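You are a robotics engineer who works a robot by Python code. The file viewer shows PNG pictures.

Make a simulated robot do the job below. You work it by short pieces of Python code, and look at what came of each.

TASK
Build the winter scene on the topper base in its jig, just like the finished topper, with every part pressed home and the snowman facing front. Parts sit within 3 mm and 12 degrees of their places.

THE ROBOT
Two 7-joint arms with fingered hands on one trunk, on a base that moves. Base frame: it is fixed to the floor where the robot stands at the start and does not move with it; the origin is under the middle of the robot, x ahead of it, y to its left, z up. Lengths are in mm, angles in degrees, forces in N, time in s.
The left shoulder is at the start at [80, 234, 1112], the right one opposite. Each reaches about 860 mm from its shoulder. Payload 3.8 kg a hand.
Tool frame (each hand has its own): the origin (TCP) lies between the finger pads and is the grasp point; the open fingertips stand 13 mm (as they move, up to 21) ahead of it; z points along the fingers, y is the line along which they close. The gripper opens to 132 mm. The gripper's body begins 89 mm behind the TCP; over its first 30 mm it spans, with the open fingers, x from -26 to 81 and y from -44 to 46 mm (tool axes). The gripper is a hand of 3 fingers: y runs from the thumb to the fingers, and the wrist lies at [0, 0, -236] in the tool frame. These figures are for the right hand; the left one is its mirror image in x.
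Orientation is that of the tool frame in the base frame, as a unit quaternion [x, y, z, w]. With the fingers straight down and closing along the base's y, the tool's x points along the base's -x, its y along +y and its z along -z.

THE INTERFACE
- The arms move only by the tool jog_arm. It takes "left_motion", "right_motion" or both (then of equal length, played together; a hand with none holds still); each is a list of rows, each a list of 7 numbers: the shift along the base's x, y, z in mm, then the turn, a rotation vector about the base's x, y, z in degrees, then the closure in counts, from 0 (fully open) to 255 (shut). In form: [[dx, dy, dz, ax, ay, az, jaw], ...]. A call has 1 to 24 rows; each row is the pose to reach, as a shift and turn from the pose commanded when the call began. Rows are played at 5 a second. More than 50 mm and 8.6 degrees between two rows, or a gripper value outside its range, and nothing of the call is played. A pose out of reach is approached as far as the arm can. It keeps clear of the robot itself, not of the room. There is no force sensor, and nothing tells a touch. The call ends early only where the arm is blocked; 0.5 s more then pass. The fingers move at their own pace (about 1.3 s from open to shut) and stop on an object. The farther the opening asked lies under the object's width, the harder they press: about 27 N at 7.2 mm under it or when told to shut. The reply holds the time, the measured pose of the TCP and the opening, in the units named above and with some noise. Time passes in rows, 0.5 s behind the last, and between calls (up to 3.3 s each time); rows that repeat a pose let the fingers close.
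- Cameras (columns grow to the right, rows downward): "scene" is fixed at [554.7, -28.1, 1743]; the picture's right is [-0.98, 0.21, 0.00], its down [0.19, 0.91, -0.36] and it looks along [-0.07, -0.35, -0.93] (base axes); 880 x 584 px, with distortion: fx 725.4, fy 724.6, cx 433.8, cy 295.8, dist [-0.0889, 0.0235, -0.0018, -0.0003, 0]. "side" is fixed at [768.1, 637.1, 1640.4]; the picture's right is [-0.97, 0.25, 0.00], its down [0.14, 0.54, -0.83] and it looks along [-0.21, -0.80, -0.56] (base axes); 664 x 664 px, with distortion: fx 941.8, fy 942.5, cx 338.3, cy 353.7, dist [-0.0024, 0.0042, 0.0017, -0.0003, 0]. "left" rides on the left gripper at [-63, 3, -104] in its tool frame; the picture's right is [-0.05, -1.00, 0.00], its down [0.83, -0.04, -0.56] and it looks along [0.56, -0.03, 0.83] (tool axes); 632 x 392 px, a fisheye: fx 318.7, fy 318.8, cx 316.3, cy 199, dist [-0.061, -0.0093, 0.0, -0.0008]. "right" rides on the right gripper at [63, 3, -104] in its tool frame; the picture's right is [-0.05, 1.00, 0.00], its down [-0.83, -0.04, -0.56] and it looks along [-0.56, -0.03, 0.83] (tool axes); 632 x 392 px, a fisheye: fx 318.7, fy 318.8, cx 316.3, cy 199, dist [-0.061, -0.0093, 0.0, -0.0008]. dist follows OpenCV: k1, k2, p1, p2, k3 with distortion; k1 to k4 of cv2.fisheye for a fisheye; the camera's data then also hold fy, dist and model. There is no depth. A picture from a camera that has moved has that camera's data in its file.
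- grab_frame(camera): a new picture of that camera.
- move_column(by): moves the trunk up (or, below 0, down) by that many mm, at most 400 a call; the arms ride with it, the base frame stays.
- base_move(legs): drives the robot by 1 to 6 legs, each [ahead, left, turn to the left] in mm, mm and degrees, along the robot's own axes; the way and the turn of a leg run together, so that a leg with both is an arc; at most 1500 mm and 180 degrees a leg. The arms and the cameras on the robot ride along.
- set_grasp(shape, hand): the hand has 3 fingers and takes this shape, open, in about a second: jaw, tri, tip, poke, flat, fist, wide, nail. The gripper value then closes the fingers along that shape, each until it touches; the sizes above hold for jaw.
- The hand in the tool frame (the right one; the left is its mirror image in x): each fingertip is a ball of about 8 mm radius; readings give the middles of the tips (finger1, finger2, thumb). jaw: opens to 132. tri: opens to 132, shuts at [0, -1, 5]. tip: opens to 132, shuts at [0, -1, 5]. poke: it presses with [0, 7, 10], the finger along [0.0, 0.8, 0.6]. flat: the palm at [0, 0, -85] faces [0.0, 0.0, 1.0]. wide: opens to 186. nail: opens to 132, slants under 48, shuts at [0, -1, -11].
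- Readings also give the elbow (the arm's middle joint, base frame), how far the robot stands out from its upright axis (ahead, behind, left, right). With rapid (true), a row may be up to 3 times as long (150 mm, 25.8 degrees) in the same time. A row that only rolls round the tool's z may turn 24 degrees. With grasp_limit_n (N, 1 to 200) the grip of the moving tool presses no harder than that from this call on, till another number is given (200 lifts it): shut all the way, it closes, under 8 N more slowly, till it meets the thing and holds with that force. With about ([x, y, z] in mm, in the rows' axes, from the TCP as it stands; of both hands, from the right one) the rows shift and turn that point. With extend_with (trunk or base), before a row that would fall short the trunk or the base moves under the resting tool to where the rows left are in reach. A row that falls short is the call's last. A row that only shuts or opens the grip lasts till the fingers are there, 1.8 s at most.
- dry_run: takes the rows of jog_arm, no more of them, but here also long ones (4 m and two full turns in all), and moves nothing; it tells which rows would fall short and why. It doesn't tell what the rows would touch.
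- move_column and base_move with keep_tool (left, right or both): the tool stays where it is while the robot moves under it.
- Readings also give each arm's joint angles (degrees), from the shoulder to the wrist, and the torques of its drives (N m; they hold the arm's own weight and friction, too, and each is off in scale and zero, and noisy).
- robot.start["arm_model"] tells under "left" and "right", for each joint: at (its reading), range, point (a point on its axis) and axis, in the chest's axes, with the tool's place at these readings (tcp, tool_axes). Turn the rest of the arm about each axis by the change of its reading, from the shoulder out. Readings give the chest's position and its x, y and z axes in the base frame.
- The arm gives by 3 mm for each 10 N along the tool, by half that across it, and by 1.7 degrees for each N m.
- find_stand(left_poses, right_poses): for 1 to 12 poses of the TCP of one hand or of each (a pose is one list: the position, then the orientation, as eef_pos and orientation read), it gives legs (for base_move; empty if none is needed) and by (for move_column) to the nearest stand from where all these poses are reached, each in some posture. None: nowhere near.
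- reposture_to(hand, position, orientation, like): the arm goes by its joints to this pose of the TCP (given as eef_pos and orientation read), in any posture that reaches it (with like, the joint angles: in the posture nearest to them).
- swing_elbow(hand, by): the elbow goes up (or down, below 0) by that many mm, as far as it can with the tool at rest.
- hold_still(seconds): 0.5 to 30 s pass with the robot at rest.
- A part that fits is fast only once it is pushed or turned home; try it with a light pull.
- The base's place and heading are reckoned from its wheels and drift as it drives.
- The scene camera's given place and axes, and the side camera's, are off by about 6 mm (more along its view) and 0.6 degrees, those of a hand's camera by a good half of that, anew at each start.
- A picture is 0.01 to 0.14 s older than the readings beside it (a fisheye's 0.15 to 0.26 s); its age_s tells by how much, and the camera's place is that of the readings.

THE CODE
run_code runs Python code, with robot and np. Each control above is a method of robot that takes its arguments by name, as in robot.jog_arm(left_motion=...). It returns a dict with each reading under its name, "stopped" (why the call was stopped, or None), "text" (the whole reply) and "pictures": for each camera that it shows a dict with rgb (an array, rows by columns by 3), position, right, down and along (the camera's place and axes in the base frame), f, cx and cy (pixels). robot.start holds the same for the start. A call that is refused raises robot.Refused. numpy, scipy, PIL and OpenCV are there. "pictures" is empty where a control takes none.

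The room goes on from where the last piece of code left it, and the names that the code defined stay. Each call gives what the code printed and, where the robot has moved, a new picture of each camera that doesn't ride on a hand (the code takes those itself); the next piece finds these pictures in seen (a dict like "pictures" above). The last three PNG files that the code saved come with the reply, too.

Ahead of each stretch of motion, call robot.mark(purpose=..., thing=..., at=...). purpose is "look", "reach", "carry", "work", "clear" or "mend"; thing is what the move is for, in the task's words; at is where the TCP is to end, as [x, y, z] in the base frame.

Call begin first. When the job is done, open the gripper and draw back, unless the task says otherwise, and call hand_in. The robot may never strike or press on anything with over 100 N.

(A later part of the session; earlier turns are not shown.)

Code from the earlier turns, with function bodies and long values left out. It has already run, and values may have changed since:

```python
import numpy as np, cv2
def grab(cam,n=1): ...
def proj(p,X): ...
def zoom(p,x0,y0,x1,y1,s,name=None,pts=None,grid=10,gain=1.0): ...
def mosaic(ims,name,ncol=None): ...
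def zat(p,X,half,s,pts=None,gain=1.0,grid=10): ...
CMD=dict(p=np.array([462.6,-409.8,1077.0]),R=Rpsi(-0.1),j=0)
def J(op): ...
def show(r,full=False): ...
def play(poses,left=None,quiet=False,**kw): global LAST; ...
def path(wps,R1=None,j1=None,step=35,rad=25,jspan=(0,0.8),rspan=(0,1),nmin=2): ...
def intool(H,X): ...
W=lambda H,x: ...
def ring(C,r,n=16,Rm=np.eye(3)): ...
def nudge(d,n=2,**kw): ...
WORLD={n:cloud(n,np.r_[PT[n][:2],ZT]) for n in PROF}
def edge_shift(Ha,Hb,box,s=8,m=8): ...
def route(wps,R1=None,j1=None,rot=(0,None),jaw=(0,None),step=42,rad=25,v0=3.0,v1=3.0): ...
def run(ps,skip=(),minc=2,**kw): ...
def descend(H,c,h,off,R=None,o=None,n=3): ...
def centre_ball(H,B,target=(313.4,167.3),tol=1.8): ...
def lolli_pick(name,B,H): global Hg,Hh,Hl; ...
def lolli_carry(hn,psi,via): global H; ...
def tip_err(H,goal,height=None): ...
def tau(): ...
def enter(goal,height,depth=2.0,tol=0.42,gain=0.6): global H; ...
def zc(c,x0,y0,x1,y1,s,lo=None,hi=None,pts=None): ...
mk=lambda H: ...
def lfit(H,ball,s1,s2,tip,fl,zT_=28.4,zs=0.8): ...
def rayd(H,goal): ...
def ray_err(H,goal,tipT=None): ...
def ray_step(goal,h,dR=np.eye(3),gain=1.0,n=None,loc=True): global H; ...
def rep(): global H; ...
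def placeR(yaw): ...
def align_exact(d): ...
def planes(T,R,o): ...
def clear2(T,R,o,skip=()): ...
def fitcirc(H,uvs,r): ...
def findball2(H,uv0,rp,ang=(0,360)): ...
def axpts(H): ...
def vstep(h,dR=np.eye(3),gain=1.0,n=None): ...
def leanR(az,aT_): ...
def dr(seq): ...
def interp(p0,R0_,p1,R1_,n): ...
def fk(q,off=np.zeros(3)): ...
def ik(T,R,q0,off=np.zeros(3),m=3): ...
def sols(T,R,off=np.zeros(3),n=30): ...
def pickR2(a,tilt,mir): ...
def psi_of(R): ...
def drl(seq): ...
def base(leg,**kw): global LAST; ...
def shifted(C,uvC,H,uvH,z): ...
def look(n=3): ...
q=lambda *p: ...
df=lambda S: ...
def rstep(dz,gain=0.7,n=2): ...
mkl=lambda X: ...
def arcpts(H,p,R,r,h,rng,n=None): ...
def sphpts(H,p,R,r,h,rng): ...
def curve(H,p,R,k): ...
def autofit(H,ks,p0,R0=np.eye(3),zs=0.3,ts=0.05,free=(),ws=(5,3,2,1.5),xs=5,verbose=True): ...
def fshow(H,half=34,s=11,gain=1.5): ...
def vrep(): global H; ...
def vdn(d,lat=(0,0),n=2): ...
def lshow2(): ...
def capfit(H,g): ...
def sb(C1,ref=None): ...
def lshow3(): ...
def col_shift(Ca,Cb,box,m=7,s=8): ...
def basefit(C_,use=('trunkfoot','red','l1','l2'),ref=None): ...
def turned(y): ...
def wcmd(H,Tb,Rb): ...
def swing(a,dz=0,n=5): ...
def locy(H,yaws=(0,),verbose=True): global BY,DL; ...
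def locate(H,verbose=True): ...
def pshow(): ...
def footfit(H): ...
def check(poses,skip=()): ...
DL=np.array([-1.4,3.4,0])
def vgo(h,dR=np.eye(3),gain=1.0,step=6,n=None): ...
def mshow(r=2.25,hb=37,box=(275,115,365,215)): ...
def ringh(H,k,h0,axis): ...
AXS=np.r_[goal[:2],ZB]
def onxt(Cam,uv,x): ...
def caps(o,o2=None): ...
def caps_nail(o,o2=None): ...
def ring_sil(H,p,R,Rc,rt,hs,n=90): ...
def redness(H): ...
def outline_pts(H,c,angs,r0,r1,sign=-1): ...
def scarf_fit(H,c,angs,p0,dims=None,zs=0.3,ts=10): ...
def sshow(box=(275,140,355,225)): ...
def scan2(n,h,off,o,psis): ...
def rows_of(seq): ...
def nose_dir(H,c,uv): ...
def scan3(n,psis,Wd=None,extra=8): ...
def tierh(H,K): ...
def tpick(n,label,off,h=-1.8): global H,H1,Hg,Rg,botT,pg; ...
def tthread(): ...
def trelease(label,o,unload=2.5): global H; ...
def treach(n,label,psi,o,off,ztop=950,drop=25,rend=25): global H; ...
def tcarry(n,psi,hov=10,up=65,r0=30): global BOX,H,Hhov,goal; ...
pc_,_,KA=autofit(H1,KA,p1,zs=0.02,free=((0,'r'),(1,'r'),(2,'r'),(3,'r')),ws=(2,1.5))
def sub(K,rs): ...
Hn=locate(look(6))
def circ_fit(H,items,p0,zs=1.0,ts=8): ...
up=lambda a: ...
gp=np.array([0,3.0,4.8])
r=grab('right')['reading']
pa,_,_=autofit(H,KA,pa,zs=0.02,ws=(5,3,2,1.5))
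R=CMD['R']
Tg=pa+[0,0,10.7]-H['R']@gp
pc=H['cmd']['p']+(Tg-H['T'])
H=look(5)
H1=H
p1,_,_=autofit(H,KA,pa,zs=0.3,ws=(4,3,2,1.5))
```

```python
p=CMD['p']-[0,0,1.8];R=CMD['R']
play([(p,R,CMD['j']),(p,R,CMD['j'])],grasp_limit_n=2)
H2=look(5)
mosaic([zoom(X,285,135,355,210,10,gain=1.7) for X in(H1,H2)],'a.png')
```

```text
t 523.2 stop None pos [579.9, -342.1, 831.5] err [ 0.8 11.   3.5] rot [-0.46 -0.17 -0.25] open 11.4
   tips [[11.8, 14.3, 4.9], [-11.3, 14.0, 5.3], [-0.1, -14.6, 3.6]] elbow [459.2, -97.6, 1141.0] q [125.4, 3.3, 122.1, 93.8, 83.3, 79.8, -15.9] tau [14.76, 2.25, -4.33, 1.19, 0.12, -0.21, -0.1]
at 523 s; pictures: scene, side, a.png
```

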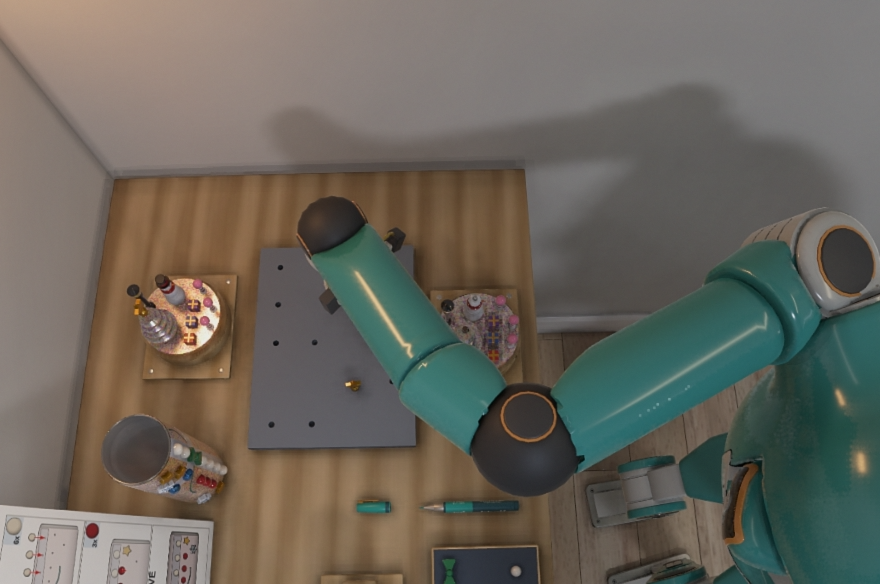

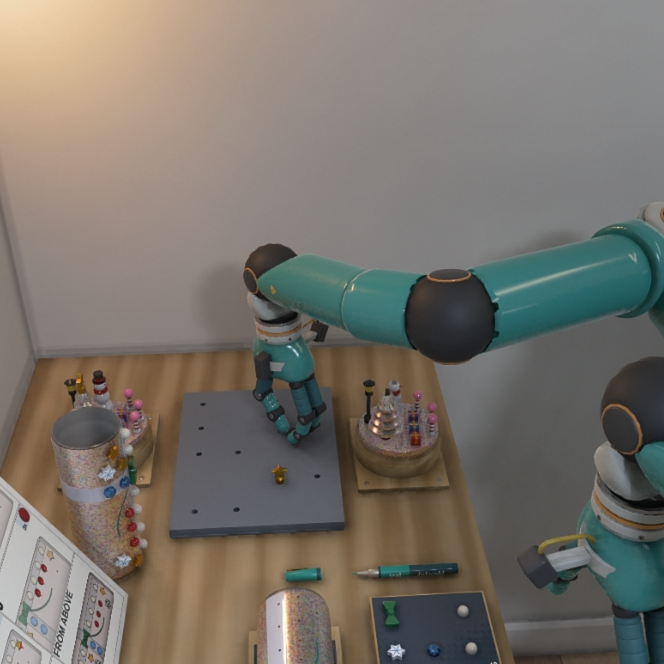

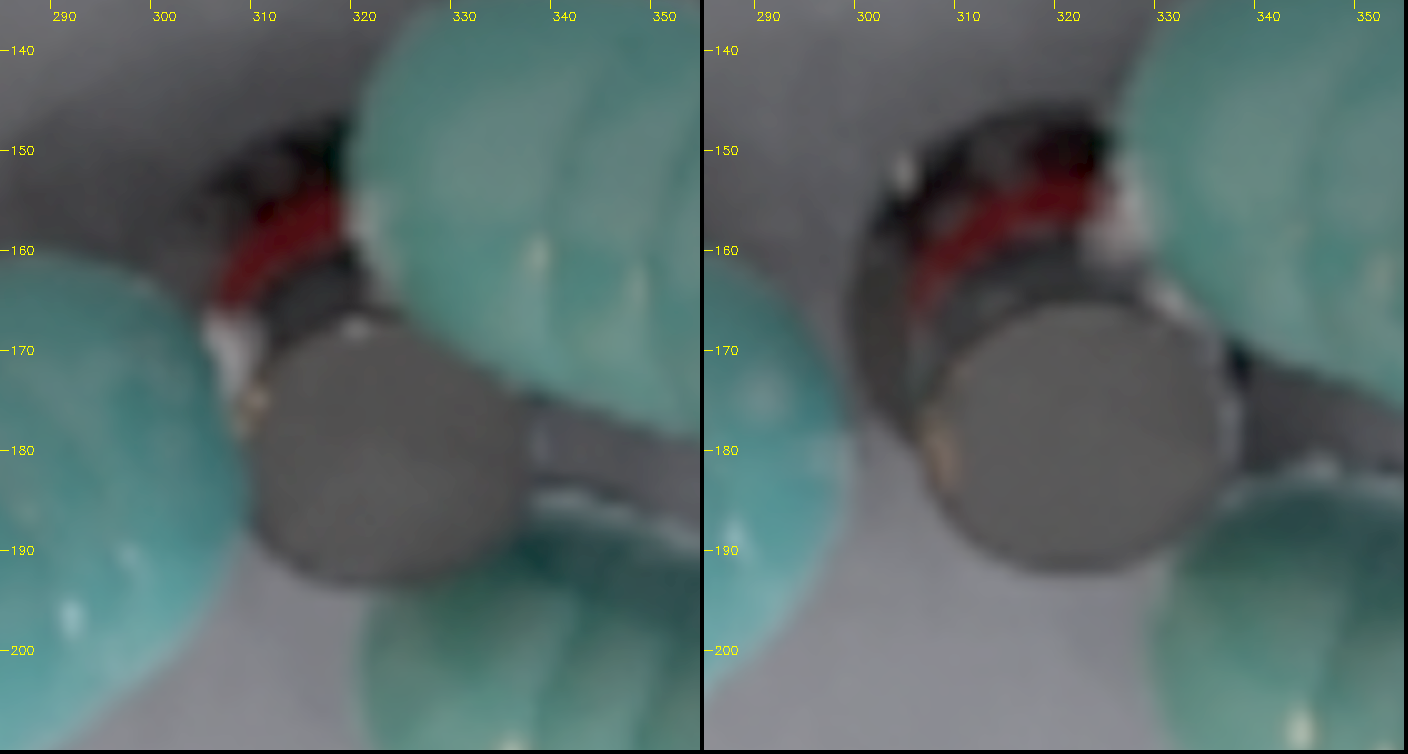

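```python
p=CMD['p']+[0,0,2.0];R=CMD['R']
play([(p,R,CMD['j']),(p,R,J(3.5)),(p,R,J(3.5)),(p,R,J(3.5))],grasp_limit_n=2)
H3=look(5)
play([(p+[0,0,z],R,J(3.5)) for z in(2,5)])
H=look(5);Hg=H
mosaic([zoom(X,290,138,350,205,10,gain=1.7) for X in(H2,H3,H)],'a.png')
```

```text
t 524.5 stop None pos [580.0, -342.7, 830.6] err [ 0.9 10.4  0.6] rot [-0.13 -0.06 -0.26] open 8.4
   tips [[12.2, 11.0, 5.3], [-11.5, 10.6, 5.7], [-0.5, -12.4, 2.4]] elbow [462.1, -102.4, 1138.3] q [125.4, 3.5, 122.1, 93.6, 83.2, 80.0, -15.9] tau [16.79, 3.74, -5.96, 0.42, 0.07, 0.02, -0.08]
t 525.2 stop None pos [580.4, -343.0, 836.0] err [ 1.3 10.1  1. ] rot [-0.24 -0.1  -0.15] open 8.1
   tips [[12.2, 11.0, 5.3], [-11.5, 10.6, 5.7], [0.0, -12.2, 3.9]] elbow [459.3, -100.1, 1138.9] q [125.8, 3.5, 121.8, 93.7, 82.8, 80.4, -15.9] tau [17.44, 3.6, -5.87, 0.6, -0.01, 0.13, -0.03]
at 525 s; pictures: scene, side, a.png
```

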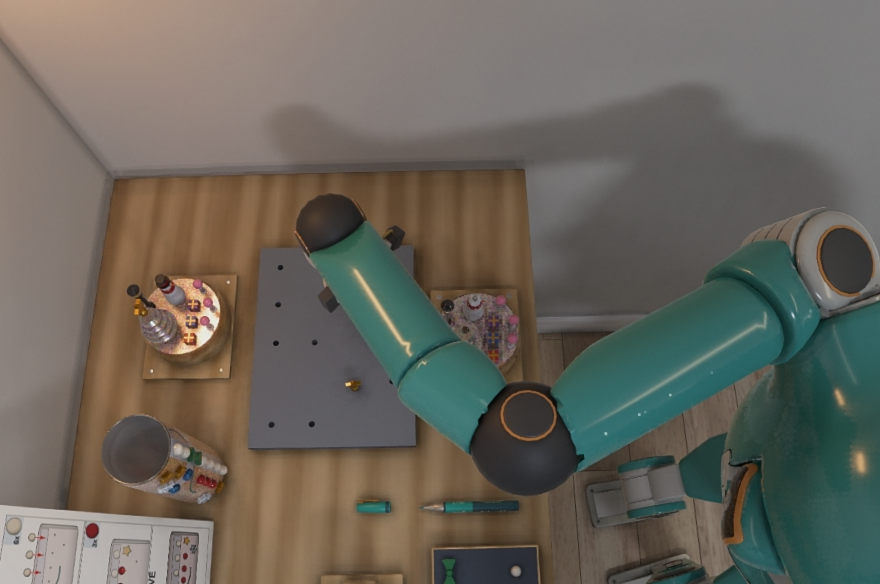

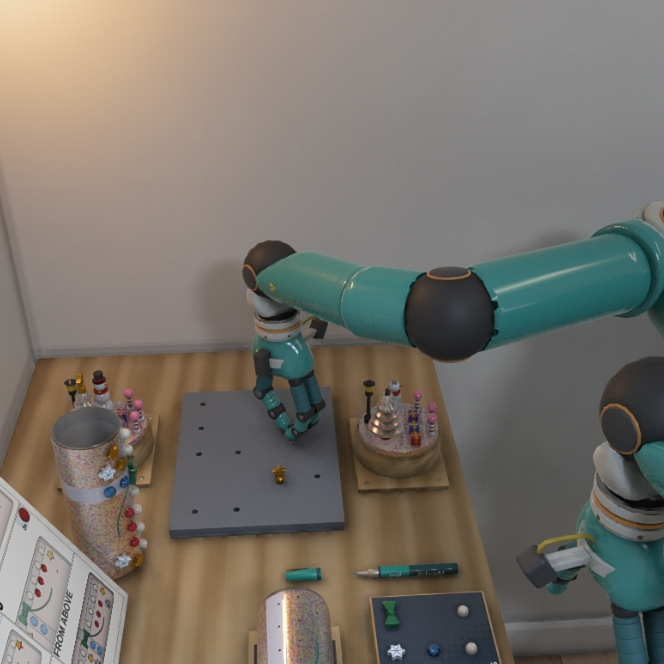

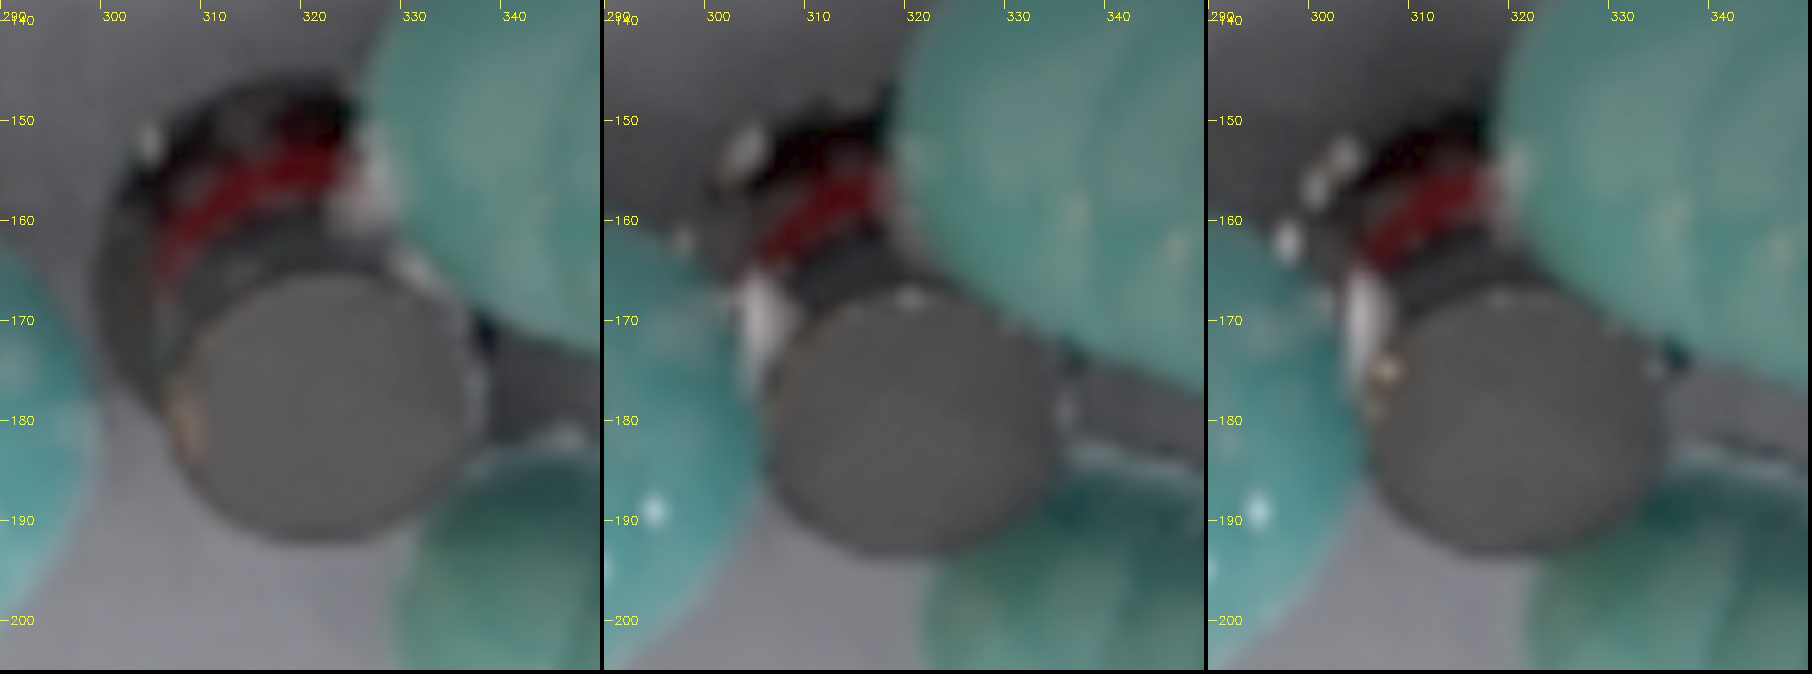

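```python
LAST=robot.hold_still(seconds=2);show(LAST)
H=look(5)
print(edge_shift(Hg,H,(304,152,336,196)))
KC=sub(KA,[[(-50,0)],None,[(-180,-120),(150,180)],[(-50,15)]])
for HH in(H2,H3,H):
    pg,Rg,_=autofit(HH,KC,W(HH,np.array([0,1.9 if HH is not H2 else 2.4,16.2 if HH is not H2 else 16.8])),zs=0.2,ts=2.5,ws=(2.5,2,1.5));print(HH['R'].T@Rg[:,2])
mosaic([zoom(Hg,290,138,350,205,10,gain=1.7)]+fshow(H,32,10,1.7),'a.png')
```

```text
t 527.2 stop None pos [580.4, -343.0, 835.7] err [ 1.3 10.1  0.7] rot [-0.13 -0.06 -0.15] open 8.1
   tips [[12.2, 11.0, 5.3], [-11.5, 10.6, 5.7], [0.0, -12.2, 3.9]] elbow [459.3, -100.1, 1138.9] q [125.8, 3.5, 121.8, 93.7, 82.8, 80.4, -15.9] tau [16.75, 3.03, -5.94, 0.56, -0.04, 0.05, -0.06]
(0.0, 0.0, 0.97)
base [ 576.05 -347.84  815.55] axis [ 0.003 -0.001  1.   ] rms 0.5  tool [-0.    2.89 16.81]
[-4.73795228e-04  8.07961815e-02 -9.96730532e-01]
base [ 577.21 -349.52  814.84] axis [-0.02  -0.038  0.999] rms 0.65  tool [-0.91  2.68 16.29]
[ 0.03960299  0.06826985 -0.99688055]
base [ 577.06 -348.7   819.46] axis [ 0.001 -0.049  0.999] rms 0.55  tool [-0.77  2.88 16.3 ]
[ 0.03085444  0.04606196 -0.99846197]
at 527 s; pictures: scene, side, a.png
```

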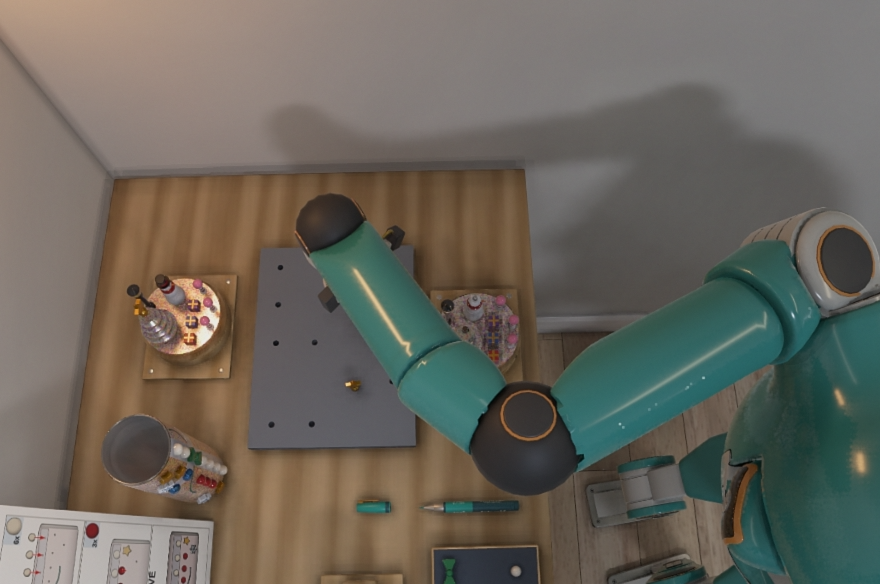

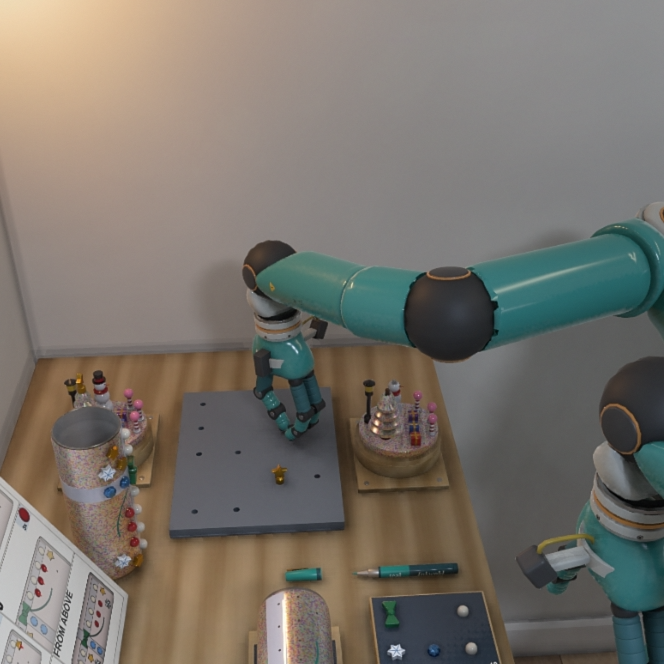

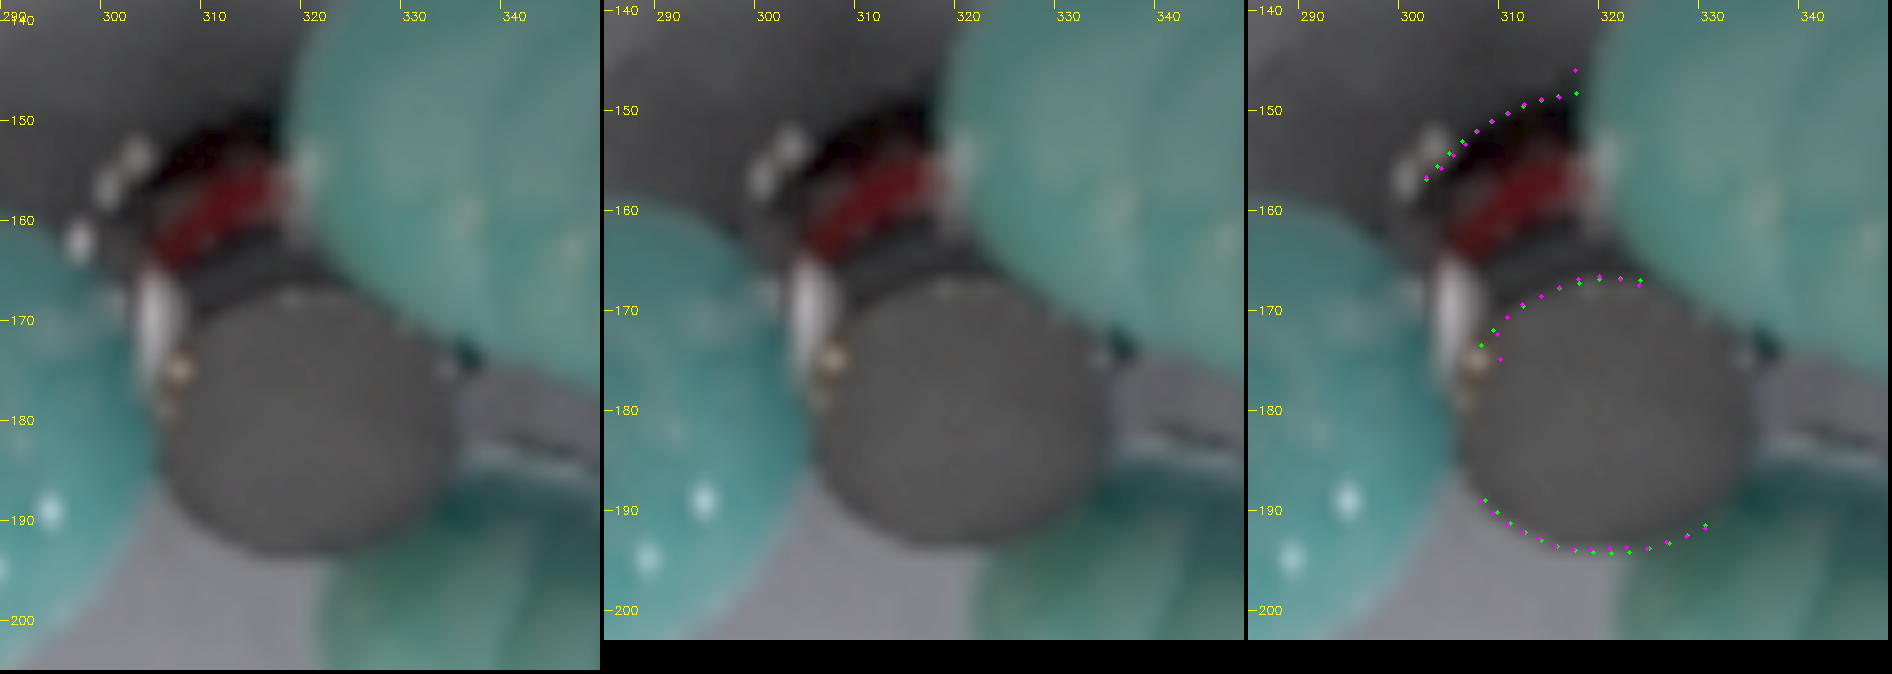

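```python
Hg=H;botT=np.array([-0.35,2.55,16.0]);WORLD.pop('hat',None);goal=AXS+[0,0,58.8];R=CMD['R']
T=goal-DL*[1,1,0]+[0,0,9]-R@botT+[0.2,0,0];p=CMD['p']
robot.mark(purpose="carry",thing="snowman hat",at=(T-[0,0,14]).round(1).tolist())
ps=route([p+[0,0,70],np.r_[T[:2]+[65,-16],966],T+[0,0,28],T],R,v0=5,step=30,rad=22)
run(ps,skip=('sball','mid','scarf','head'),minc=6)
H=locate(look(5));Hhov=H;BOX=[(304,152,336,196)]
print('slip',edge_shift(Hg,H,BOX[0]),(W(H,botT)-goal).round(2))
mosaic([zoom(H,280,115,360,205,10,gain=1.5),zoom(H,280,115,360,205,10,gain=1.5,pts=proj(H,np.vstack([ring(AXS+[0,0,48.6],7.85,12),ring(AXS+[0,0,40.2],9.6,12)])))],'a.png')
```

```text
clear (18.9, 'lhead') rows 12
t 530.1 stop None pos [446.6, -316.3, 931.4] err [ 1.2 11.2 -0.2] rot [-0.17  0.05 -0.14] open 8.1
   tips [[12.2, 11.0, 5.3], [-11.5, 10.6, 5.7], [-0.2, -11.0, 3.8]] elbow [414.6, -38.6, 1210.9] q [141.0, -4.8, 115.6, 125.3, 73.3, 84.0, -34.4] tau [13.74, 2.46, -5.83, -0.14, -0.08, -0.01, -0.12]
locate [ 0.19 -1.43 -0.17 -0.   -0.02 -0.35] px 6460 ncc 0.79
base yaw -1.35
slip (-0.125, 0.125, 0.74) [0.7  0.02 9.31]
at 530 s; pictures: scene, side, a.png
```

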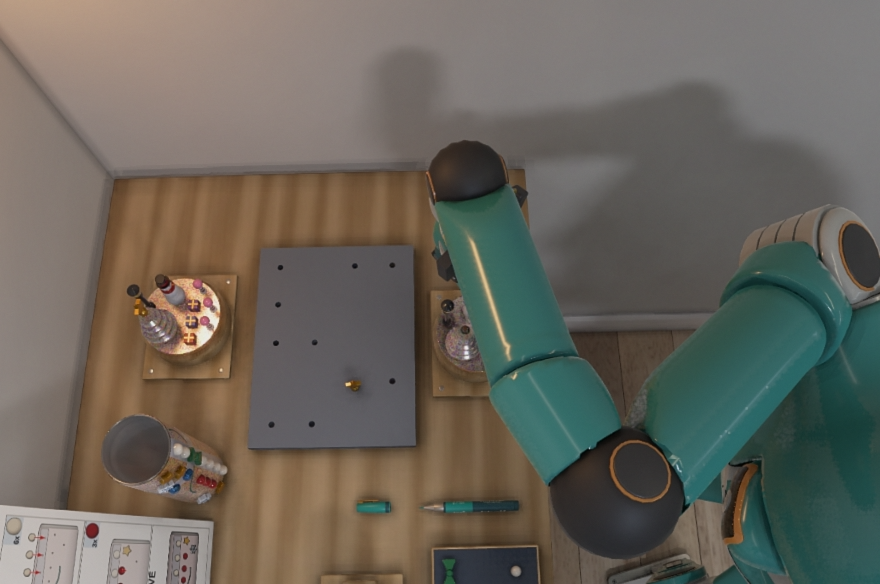

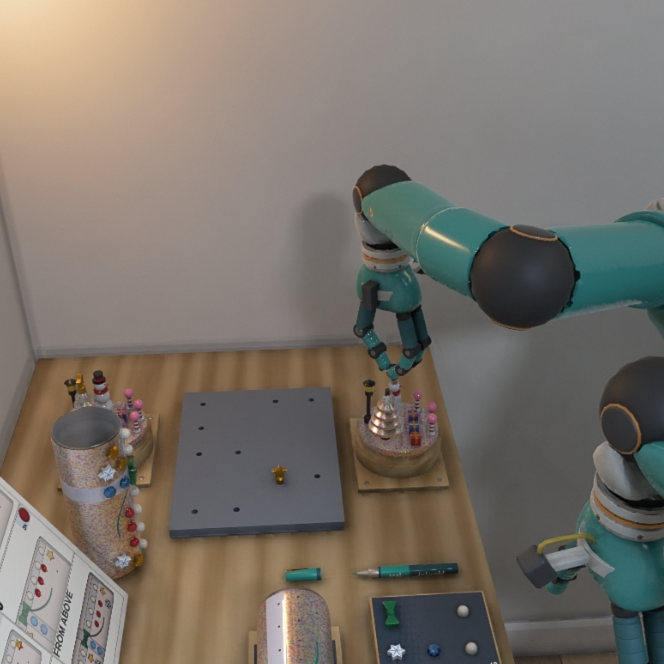

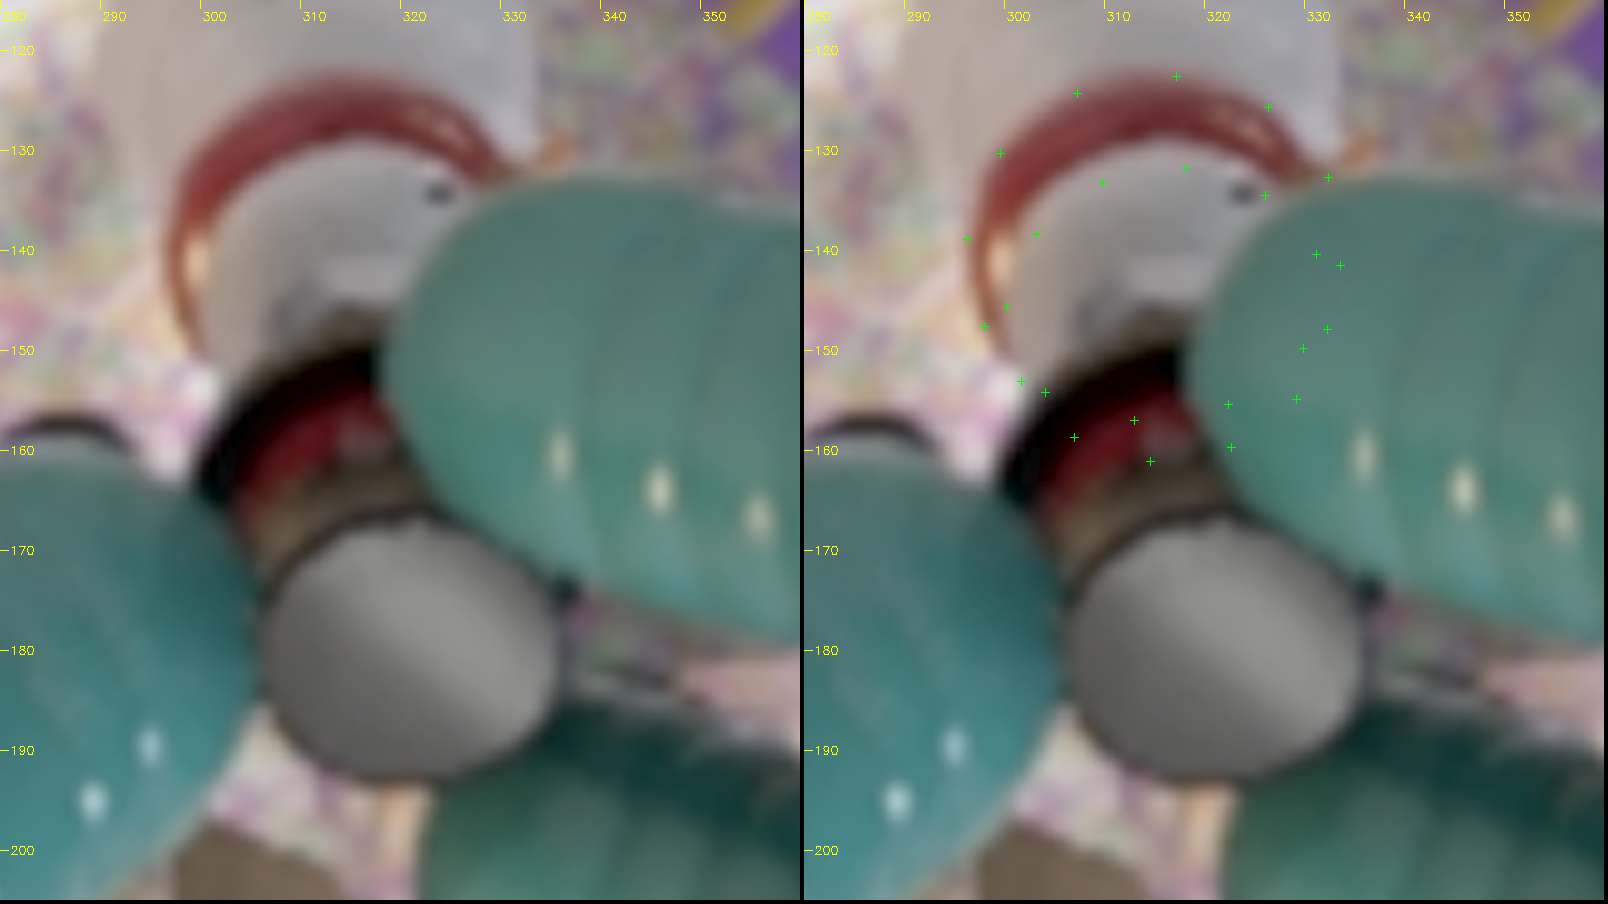

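```python
phh,_,_=autofit(H,[['s',7.85,6.8,[(-100,20)],(0,-1,-1)]],AXS+[0,0,41.8],zs=0.02,ws=(2,1.5));print('head off axis',(phh-AXS).round(2));ims=fshow(H,26,12,1.4)[1:]
KD=sub(KA,[[(-70,-15)],None,[(-180,-120),(150,180)],[(-50,15)]])
pg,Rg,_=autofit(H,KD,W(H,botT),zs=0.1,ts=2.5,ws=(2.5,2,1.5));ims+=fshow(H,32,10,1.6)[1:]
mosaic(ims,'a.png')
```

```text
base [ 441.11 -321.64  889.86] axis [-0. -0.  1.] rms 0.52  tool [ 1.13  0.41 42.22]
head off axis [-0.55 -0.85 41.8 ]
base [ 442.6  -320.43  916.16] axis [-0.014 -0.031  0.999] rms 0.55  tool [-0.75  2.67 16.01]
at 530 s; pictures: a.png
```

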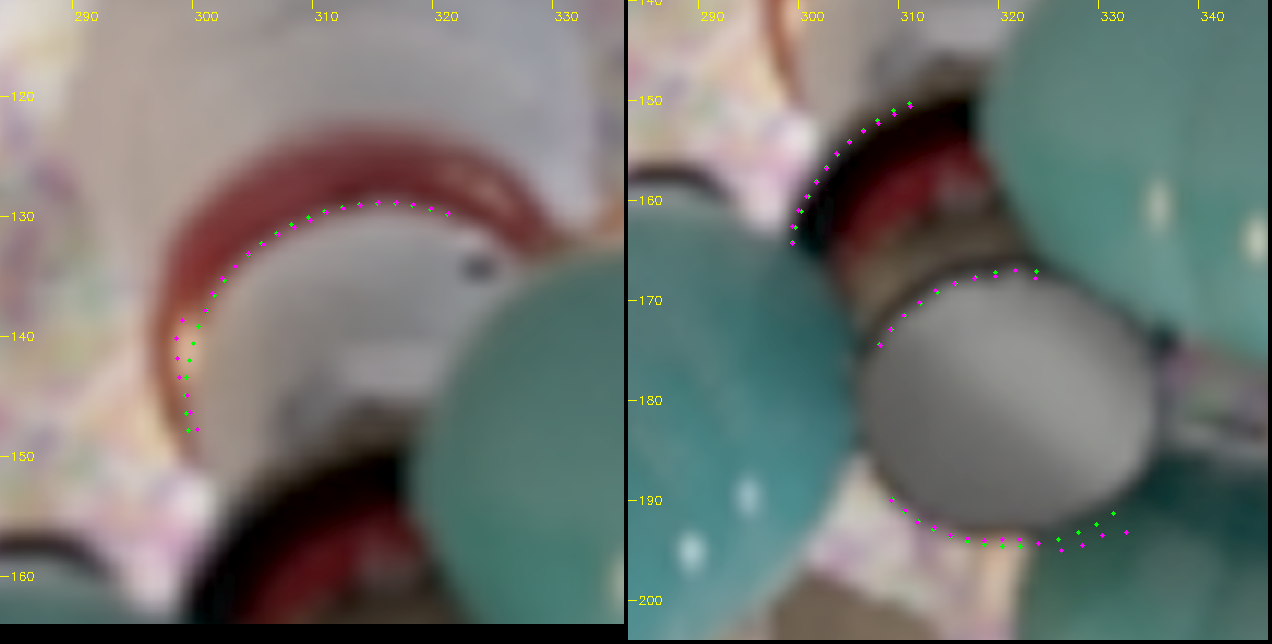

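```python
pn,_,_=autofit(Hn,[['s',7.85,6.8,[(-100,20)],(0,-1,-1)]],AXS+[0,0,41.8],zs=0.02,ws=(2,1.5));print('head off axis then',(pn-AXS).round(2))
mosaic([zat(Hn,AXS+[0,0,55],17,22,gain=0.8),zat(Hn,AXS+[0,0,55],17,22,gain=0.8,pts=np.vstack([ring(AXS+[0,0,54.1],2.88,8),ring(AXS+[0,0,57.3],2.25,8),AXS+[0,0,58.8]]))],'a.png')
```

```text
base [ 441.14 -321.79  889.86] axis [-0. -0.  1.] rms 0.34  tool [ 3.2   0.09 49.88]
head off axis then [-0.52 -1.   41.8 ]
at 530 s; pictures: a.png
```

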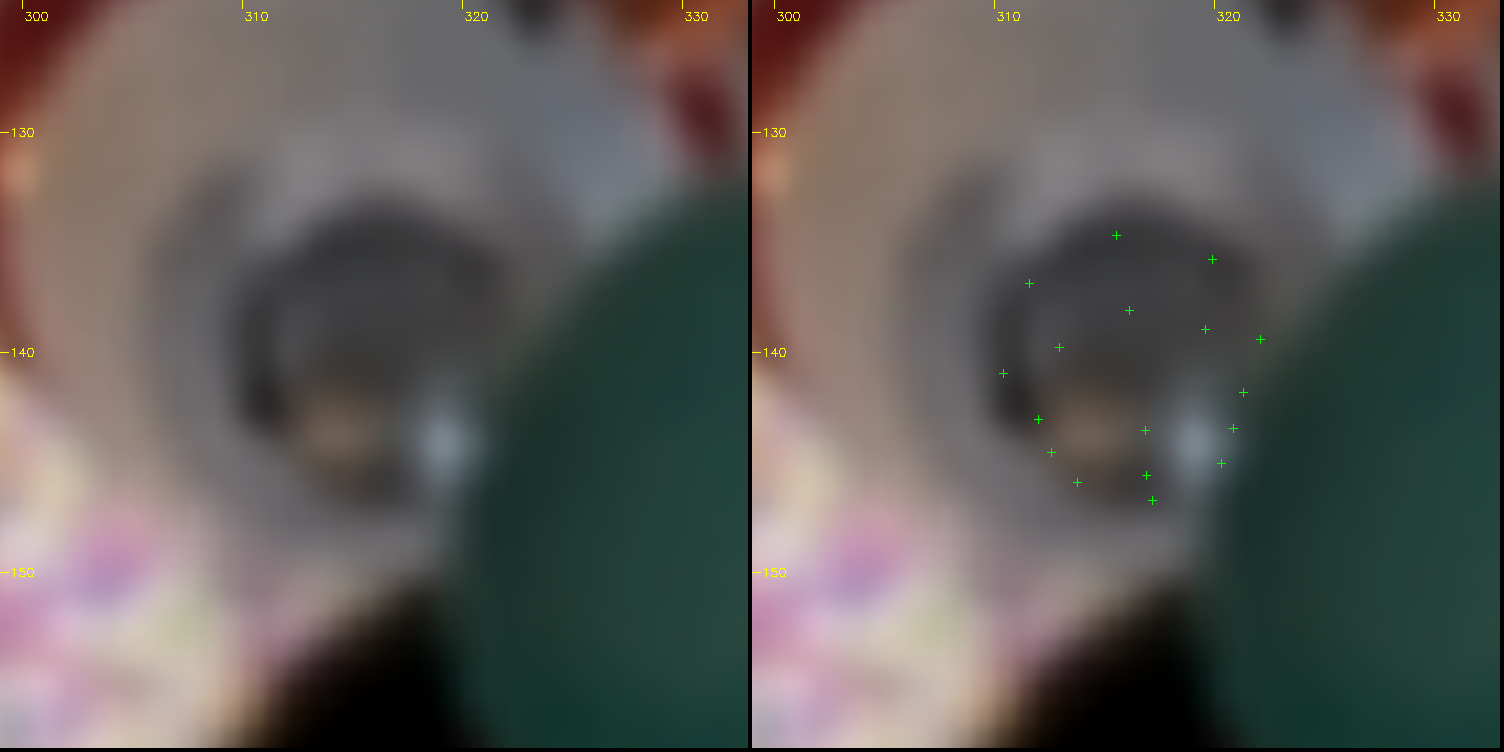

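```python
botT=np.array([-0.55,2.6,16.0]);goal=AXS+[0.05,-0.3,58.8]
e,s=vgo(2,step=5)
mosaic([zoom(H,280,125,360,205,10,gain=1.5)],'a.png')
```

```text
err [1.09 0.73 3.55] slip [(0.0, 0.0)] tau [13.69 -5.59] lag [0.3 4.2 2. ] rawz lag 0.5
at 531 s; pictures: scene, side, a.png
```

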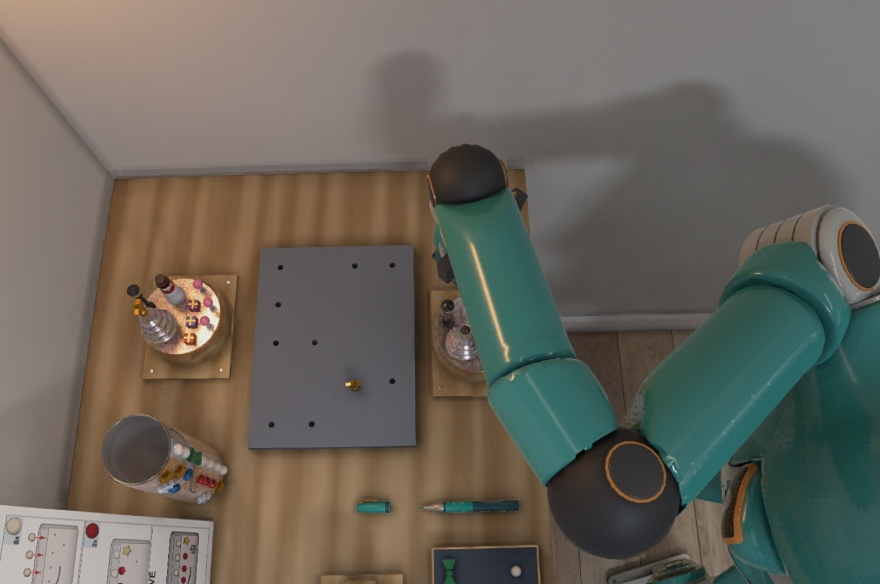

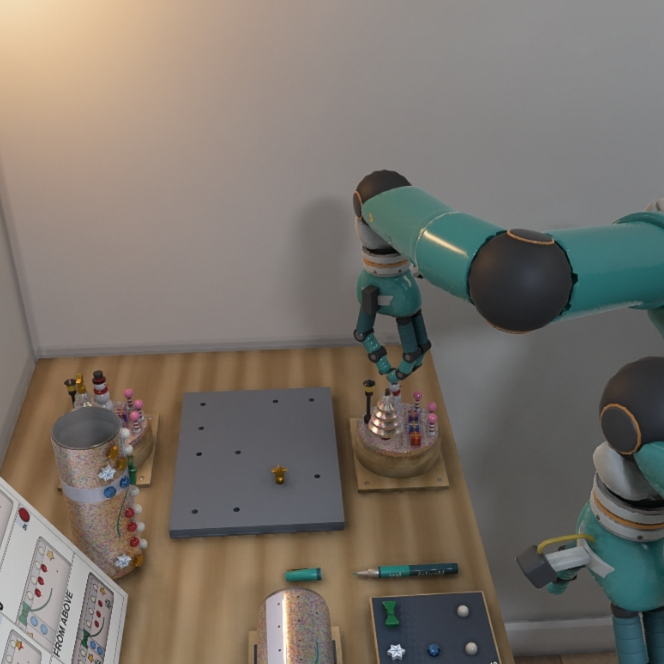

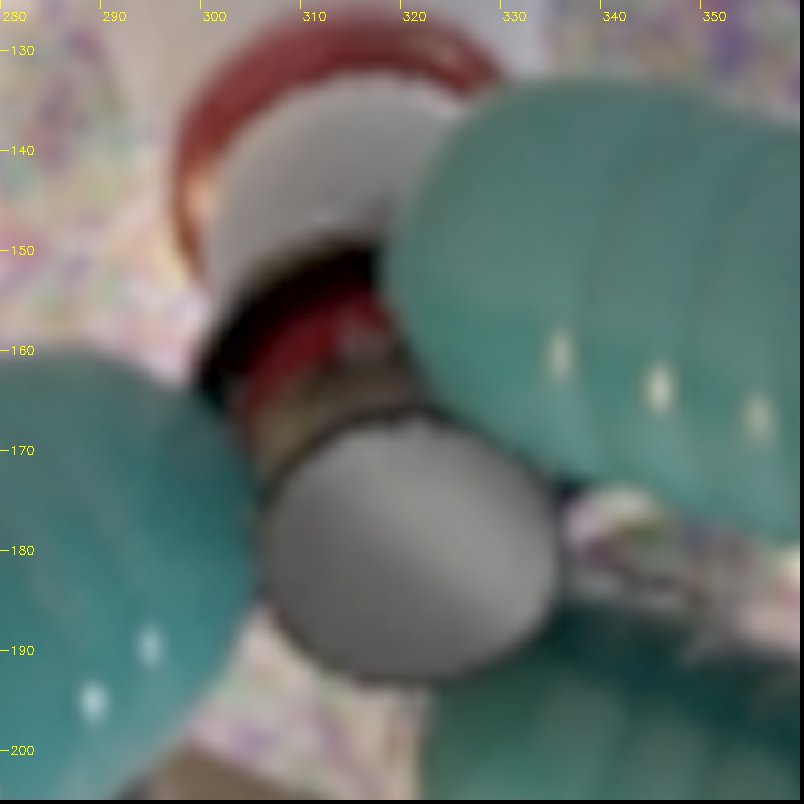

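```python
nudge([-1.0,-0.7,-1.5],2,quiet=True);e,s=vrep()
print(H['T']-H['Tr']-DL, H['Tr']-CMD['p'])
```

```text
err [-0.25 -0.52  0.09] slip [(0.0, 0.0)] tau [13.8  -5.91] lag [-0.1  3.7  0. ] rawz lag -0.5
[ 1.0783851  -1.51026949  0.4735638 ] [ 0.25654966  1.78743278 -0.46963739]
at 532 s; pictures: scene, side
```

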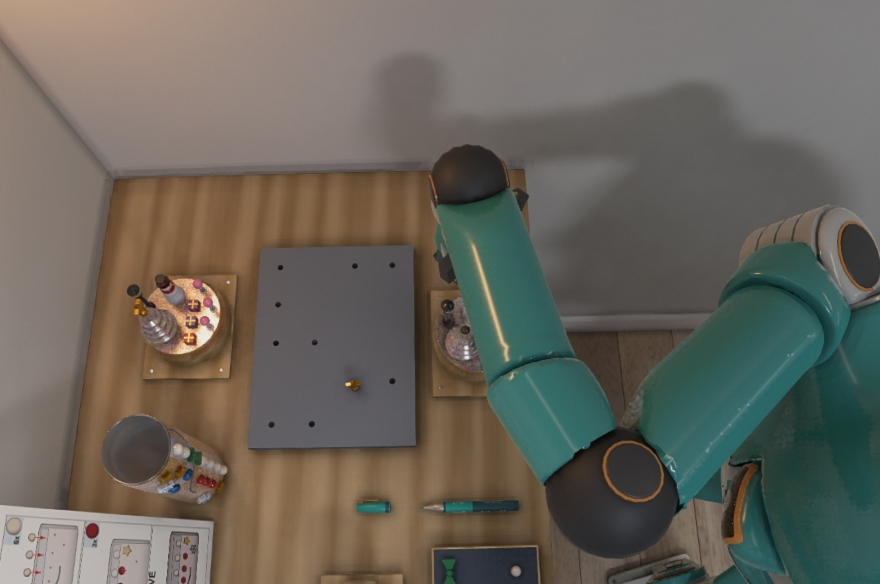

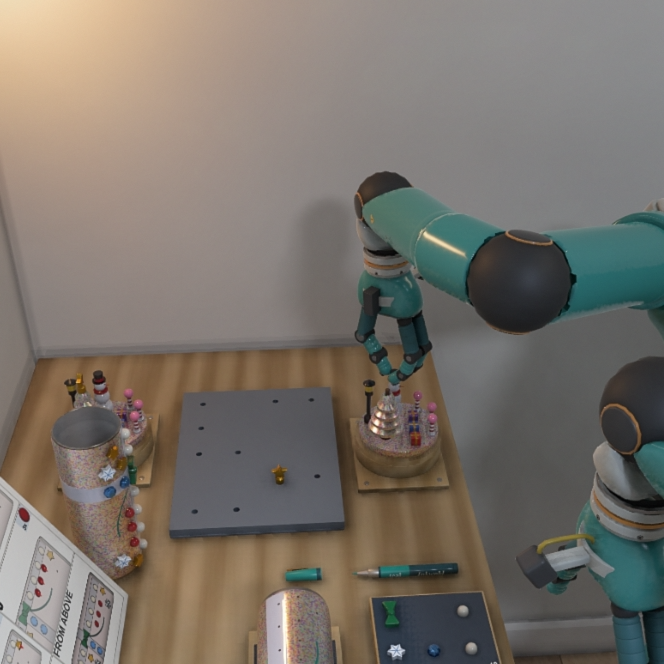

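```python
Hb=H
nudge([0.1,0.2,-3],2,quiet=True);e,s=vrep()
mosaic([zoom(X,280,125,360,205,10,gain=1.5) for X in (Hb,H)],'a.png')
```

```text
err [-0.35 -0.47 -1.24] slip [(0.0, 0.125)] tau [12.98 -5.27] lag [-0.2  3.5  1.7] rawz lag 1.8
at 532 s; pictures: scene, side, a.png
```

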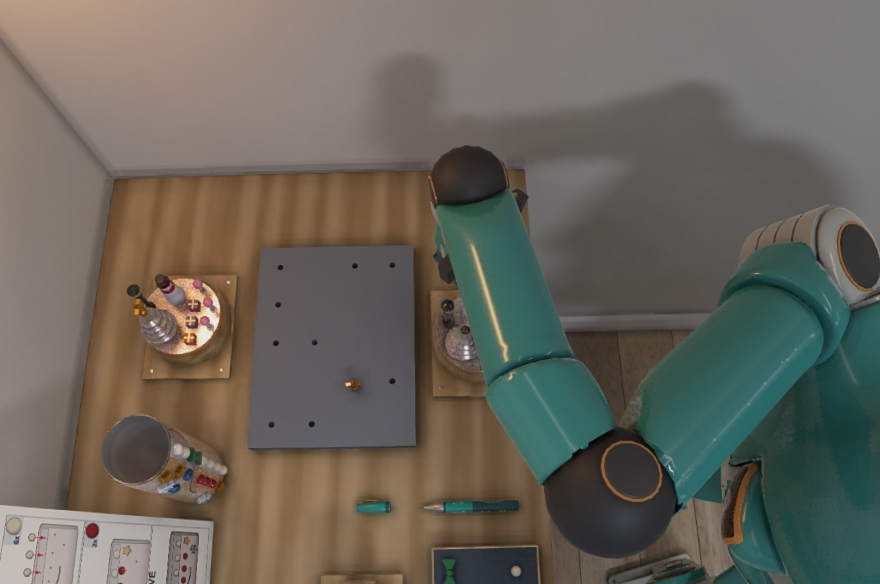

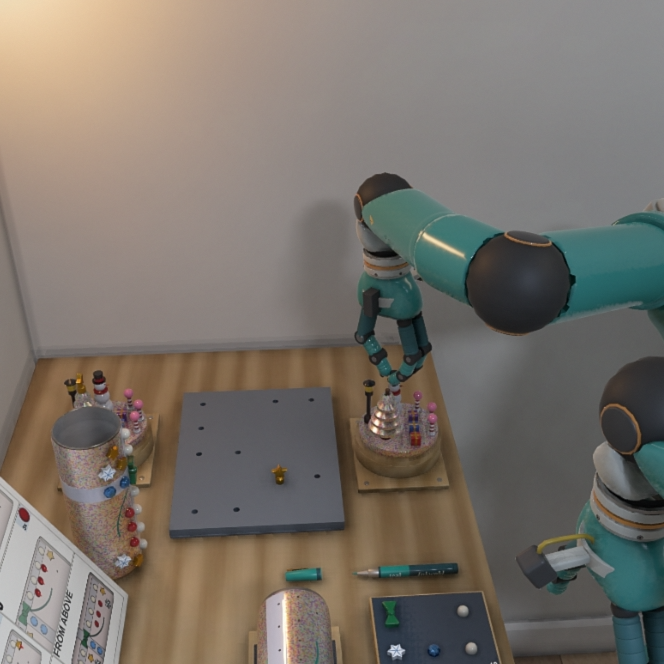

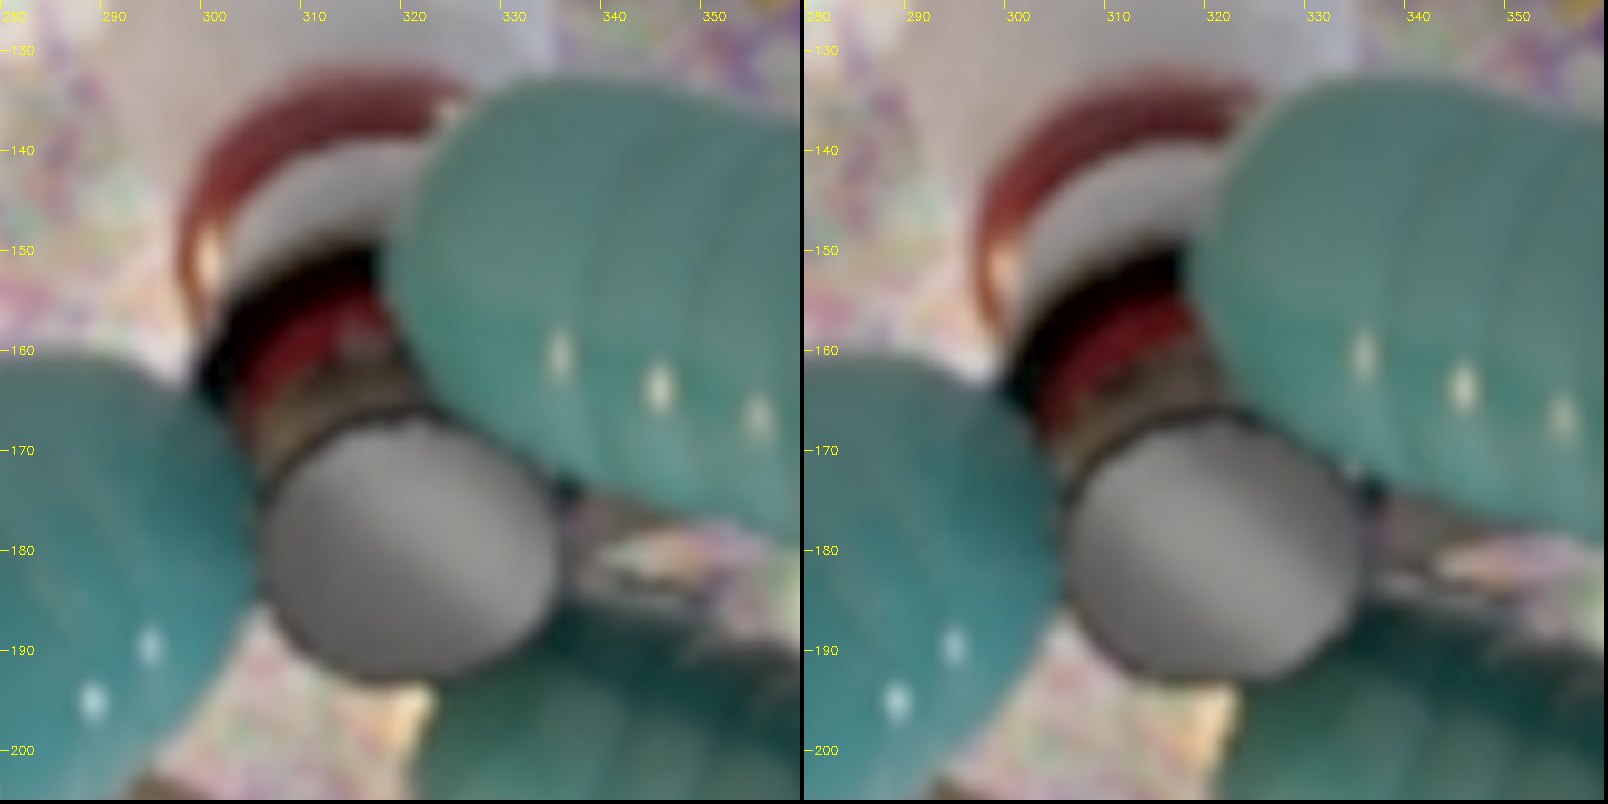

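```python
Hb2=H
robot.mark(purpose="work",thing="snowman hat",at=(CMD['p']-[0,0,4]).round(1).tolist())
nudge([0.25,0.3,-2],2,quiet=True);e,s=vrep()
def hath(H):
    p,R,_=autofit(H,KD,W(H,botT),zs=0.05,ts=3,ws=(4,3,2,1.5),verbose=False);X=p+R[:,2]*13;r=H['position']-X;r/=r[2];P=X-AXS;h=-(P[:2]@r[:2])/(r[:2]@r[:2]);print('hat top',round(P[2]+h,2),'side',(P[:2]+h*r[:2]).round(2),'axis',R[:,2].round(3))
hath(Hb2);hath(H)
mosaic([zoom(X,280,125,360,205,10,gain=1.5) for X in (Hb2,H)],'a.png')
```

```text
err [-0.39 -0.55 -4.44] slip [(0.25, 1.75)] tau [12.75 -5.3 ] lag [-0.5  3.1  0.5] rawz lag 0.7
hat top 69.06 side [ 0.39 -0.37] axis [-0.005 -0.054  0.999]
hat top 66.82 side [ 0.33 -0.32] axis [-0.008 -0.041  0.999]
at 533 s; pictures: scene, side, a.png
```

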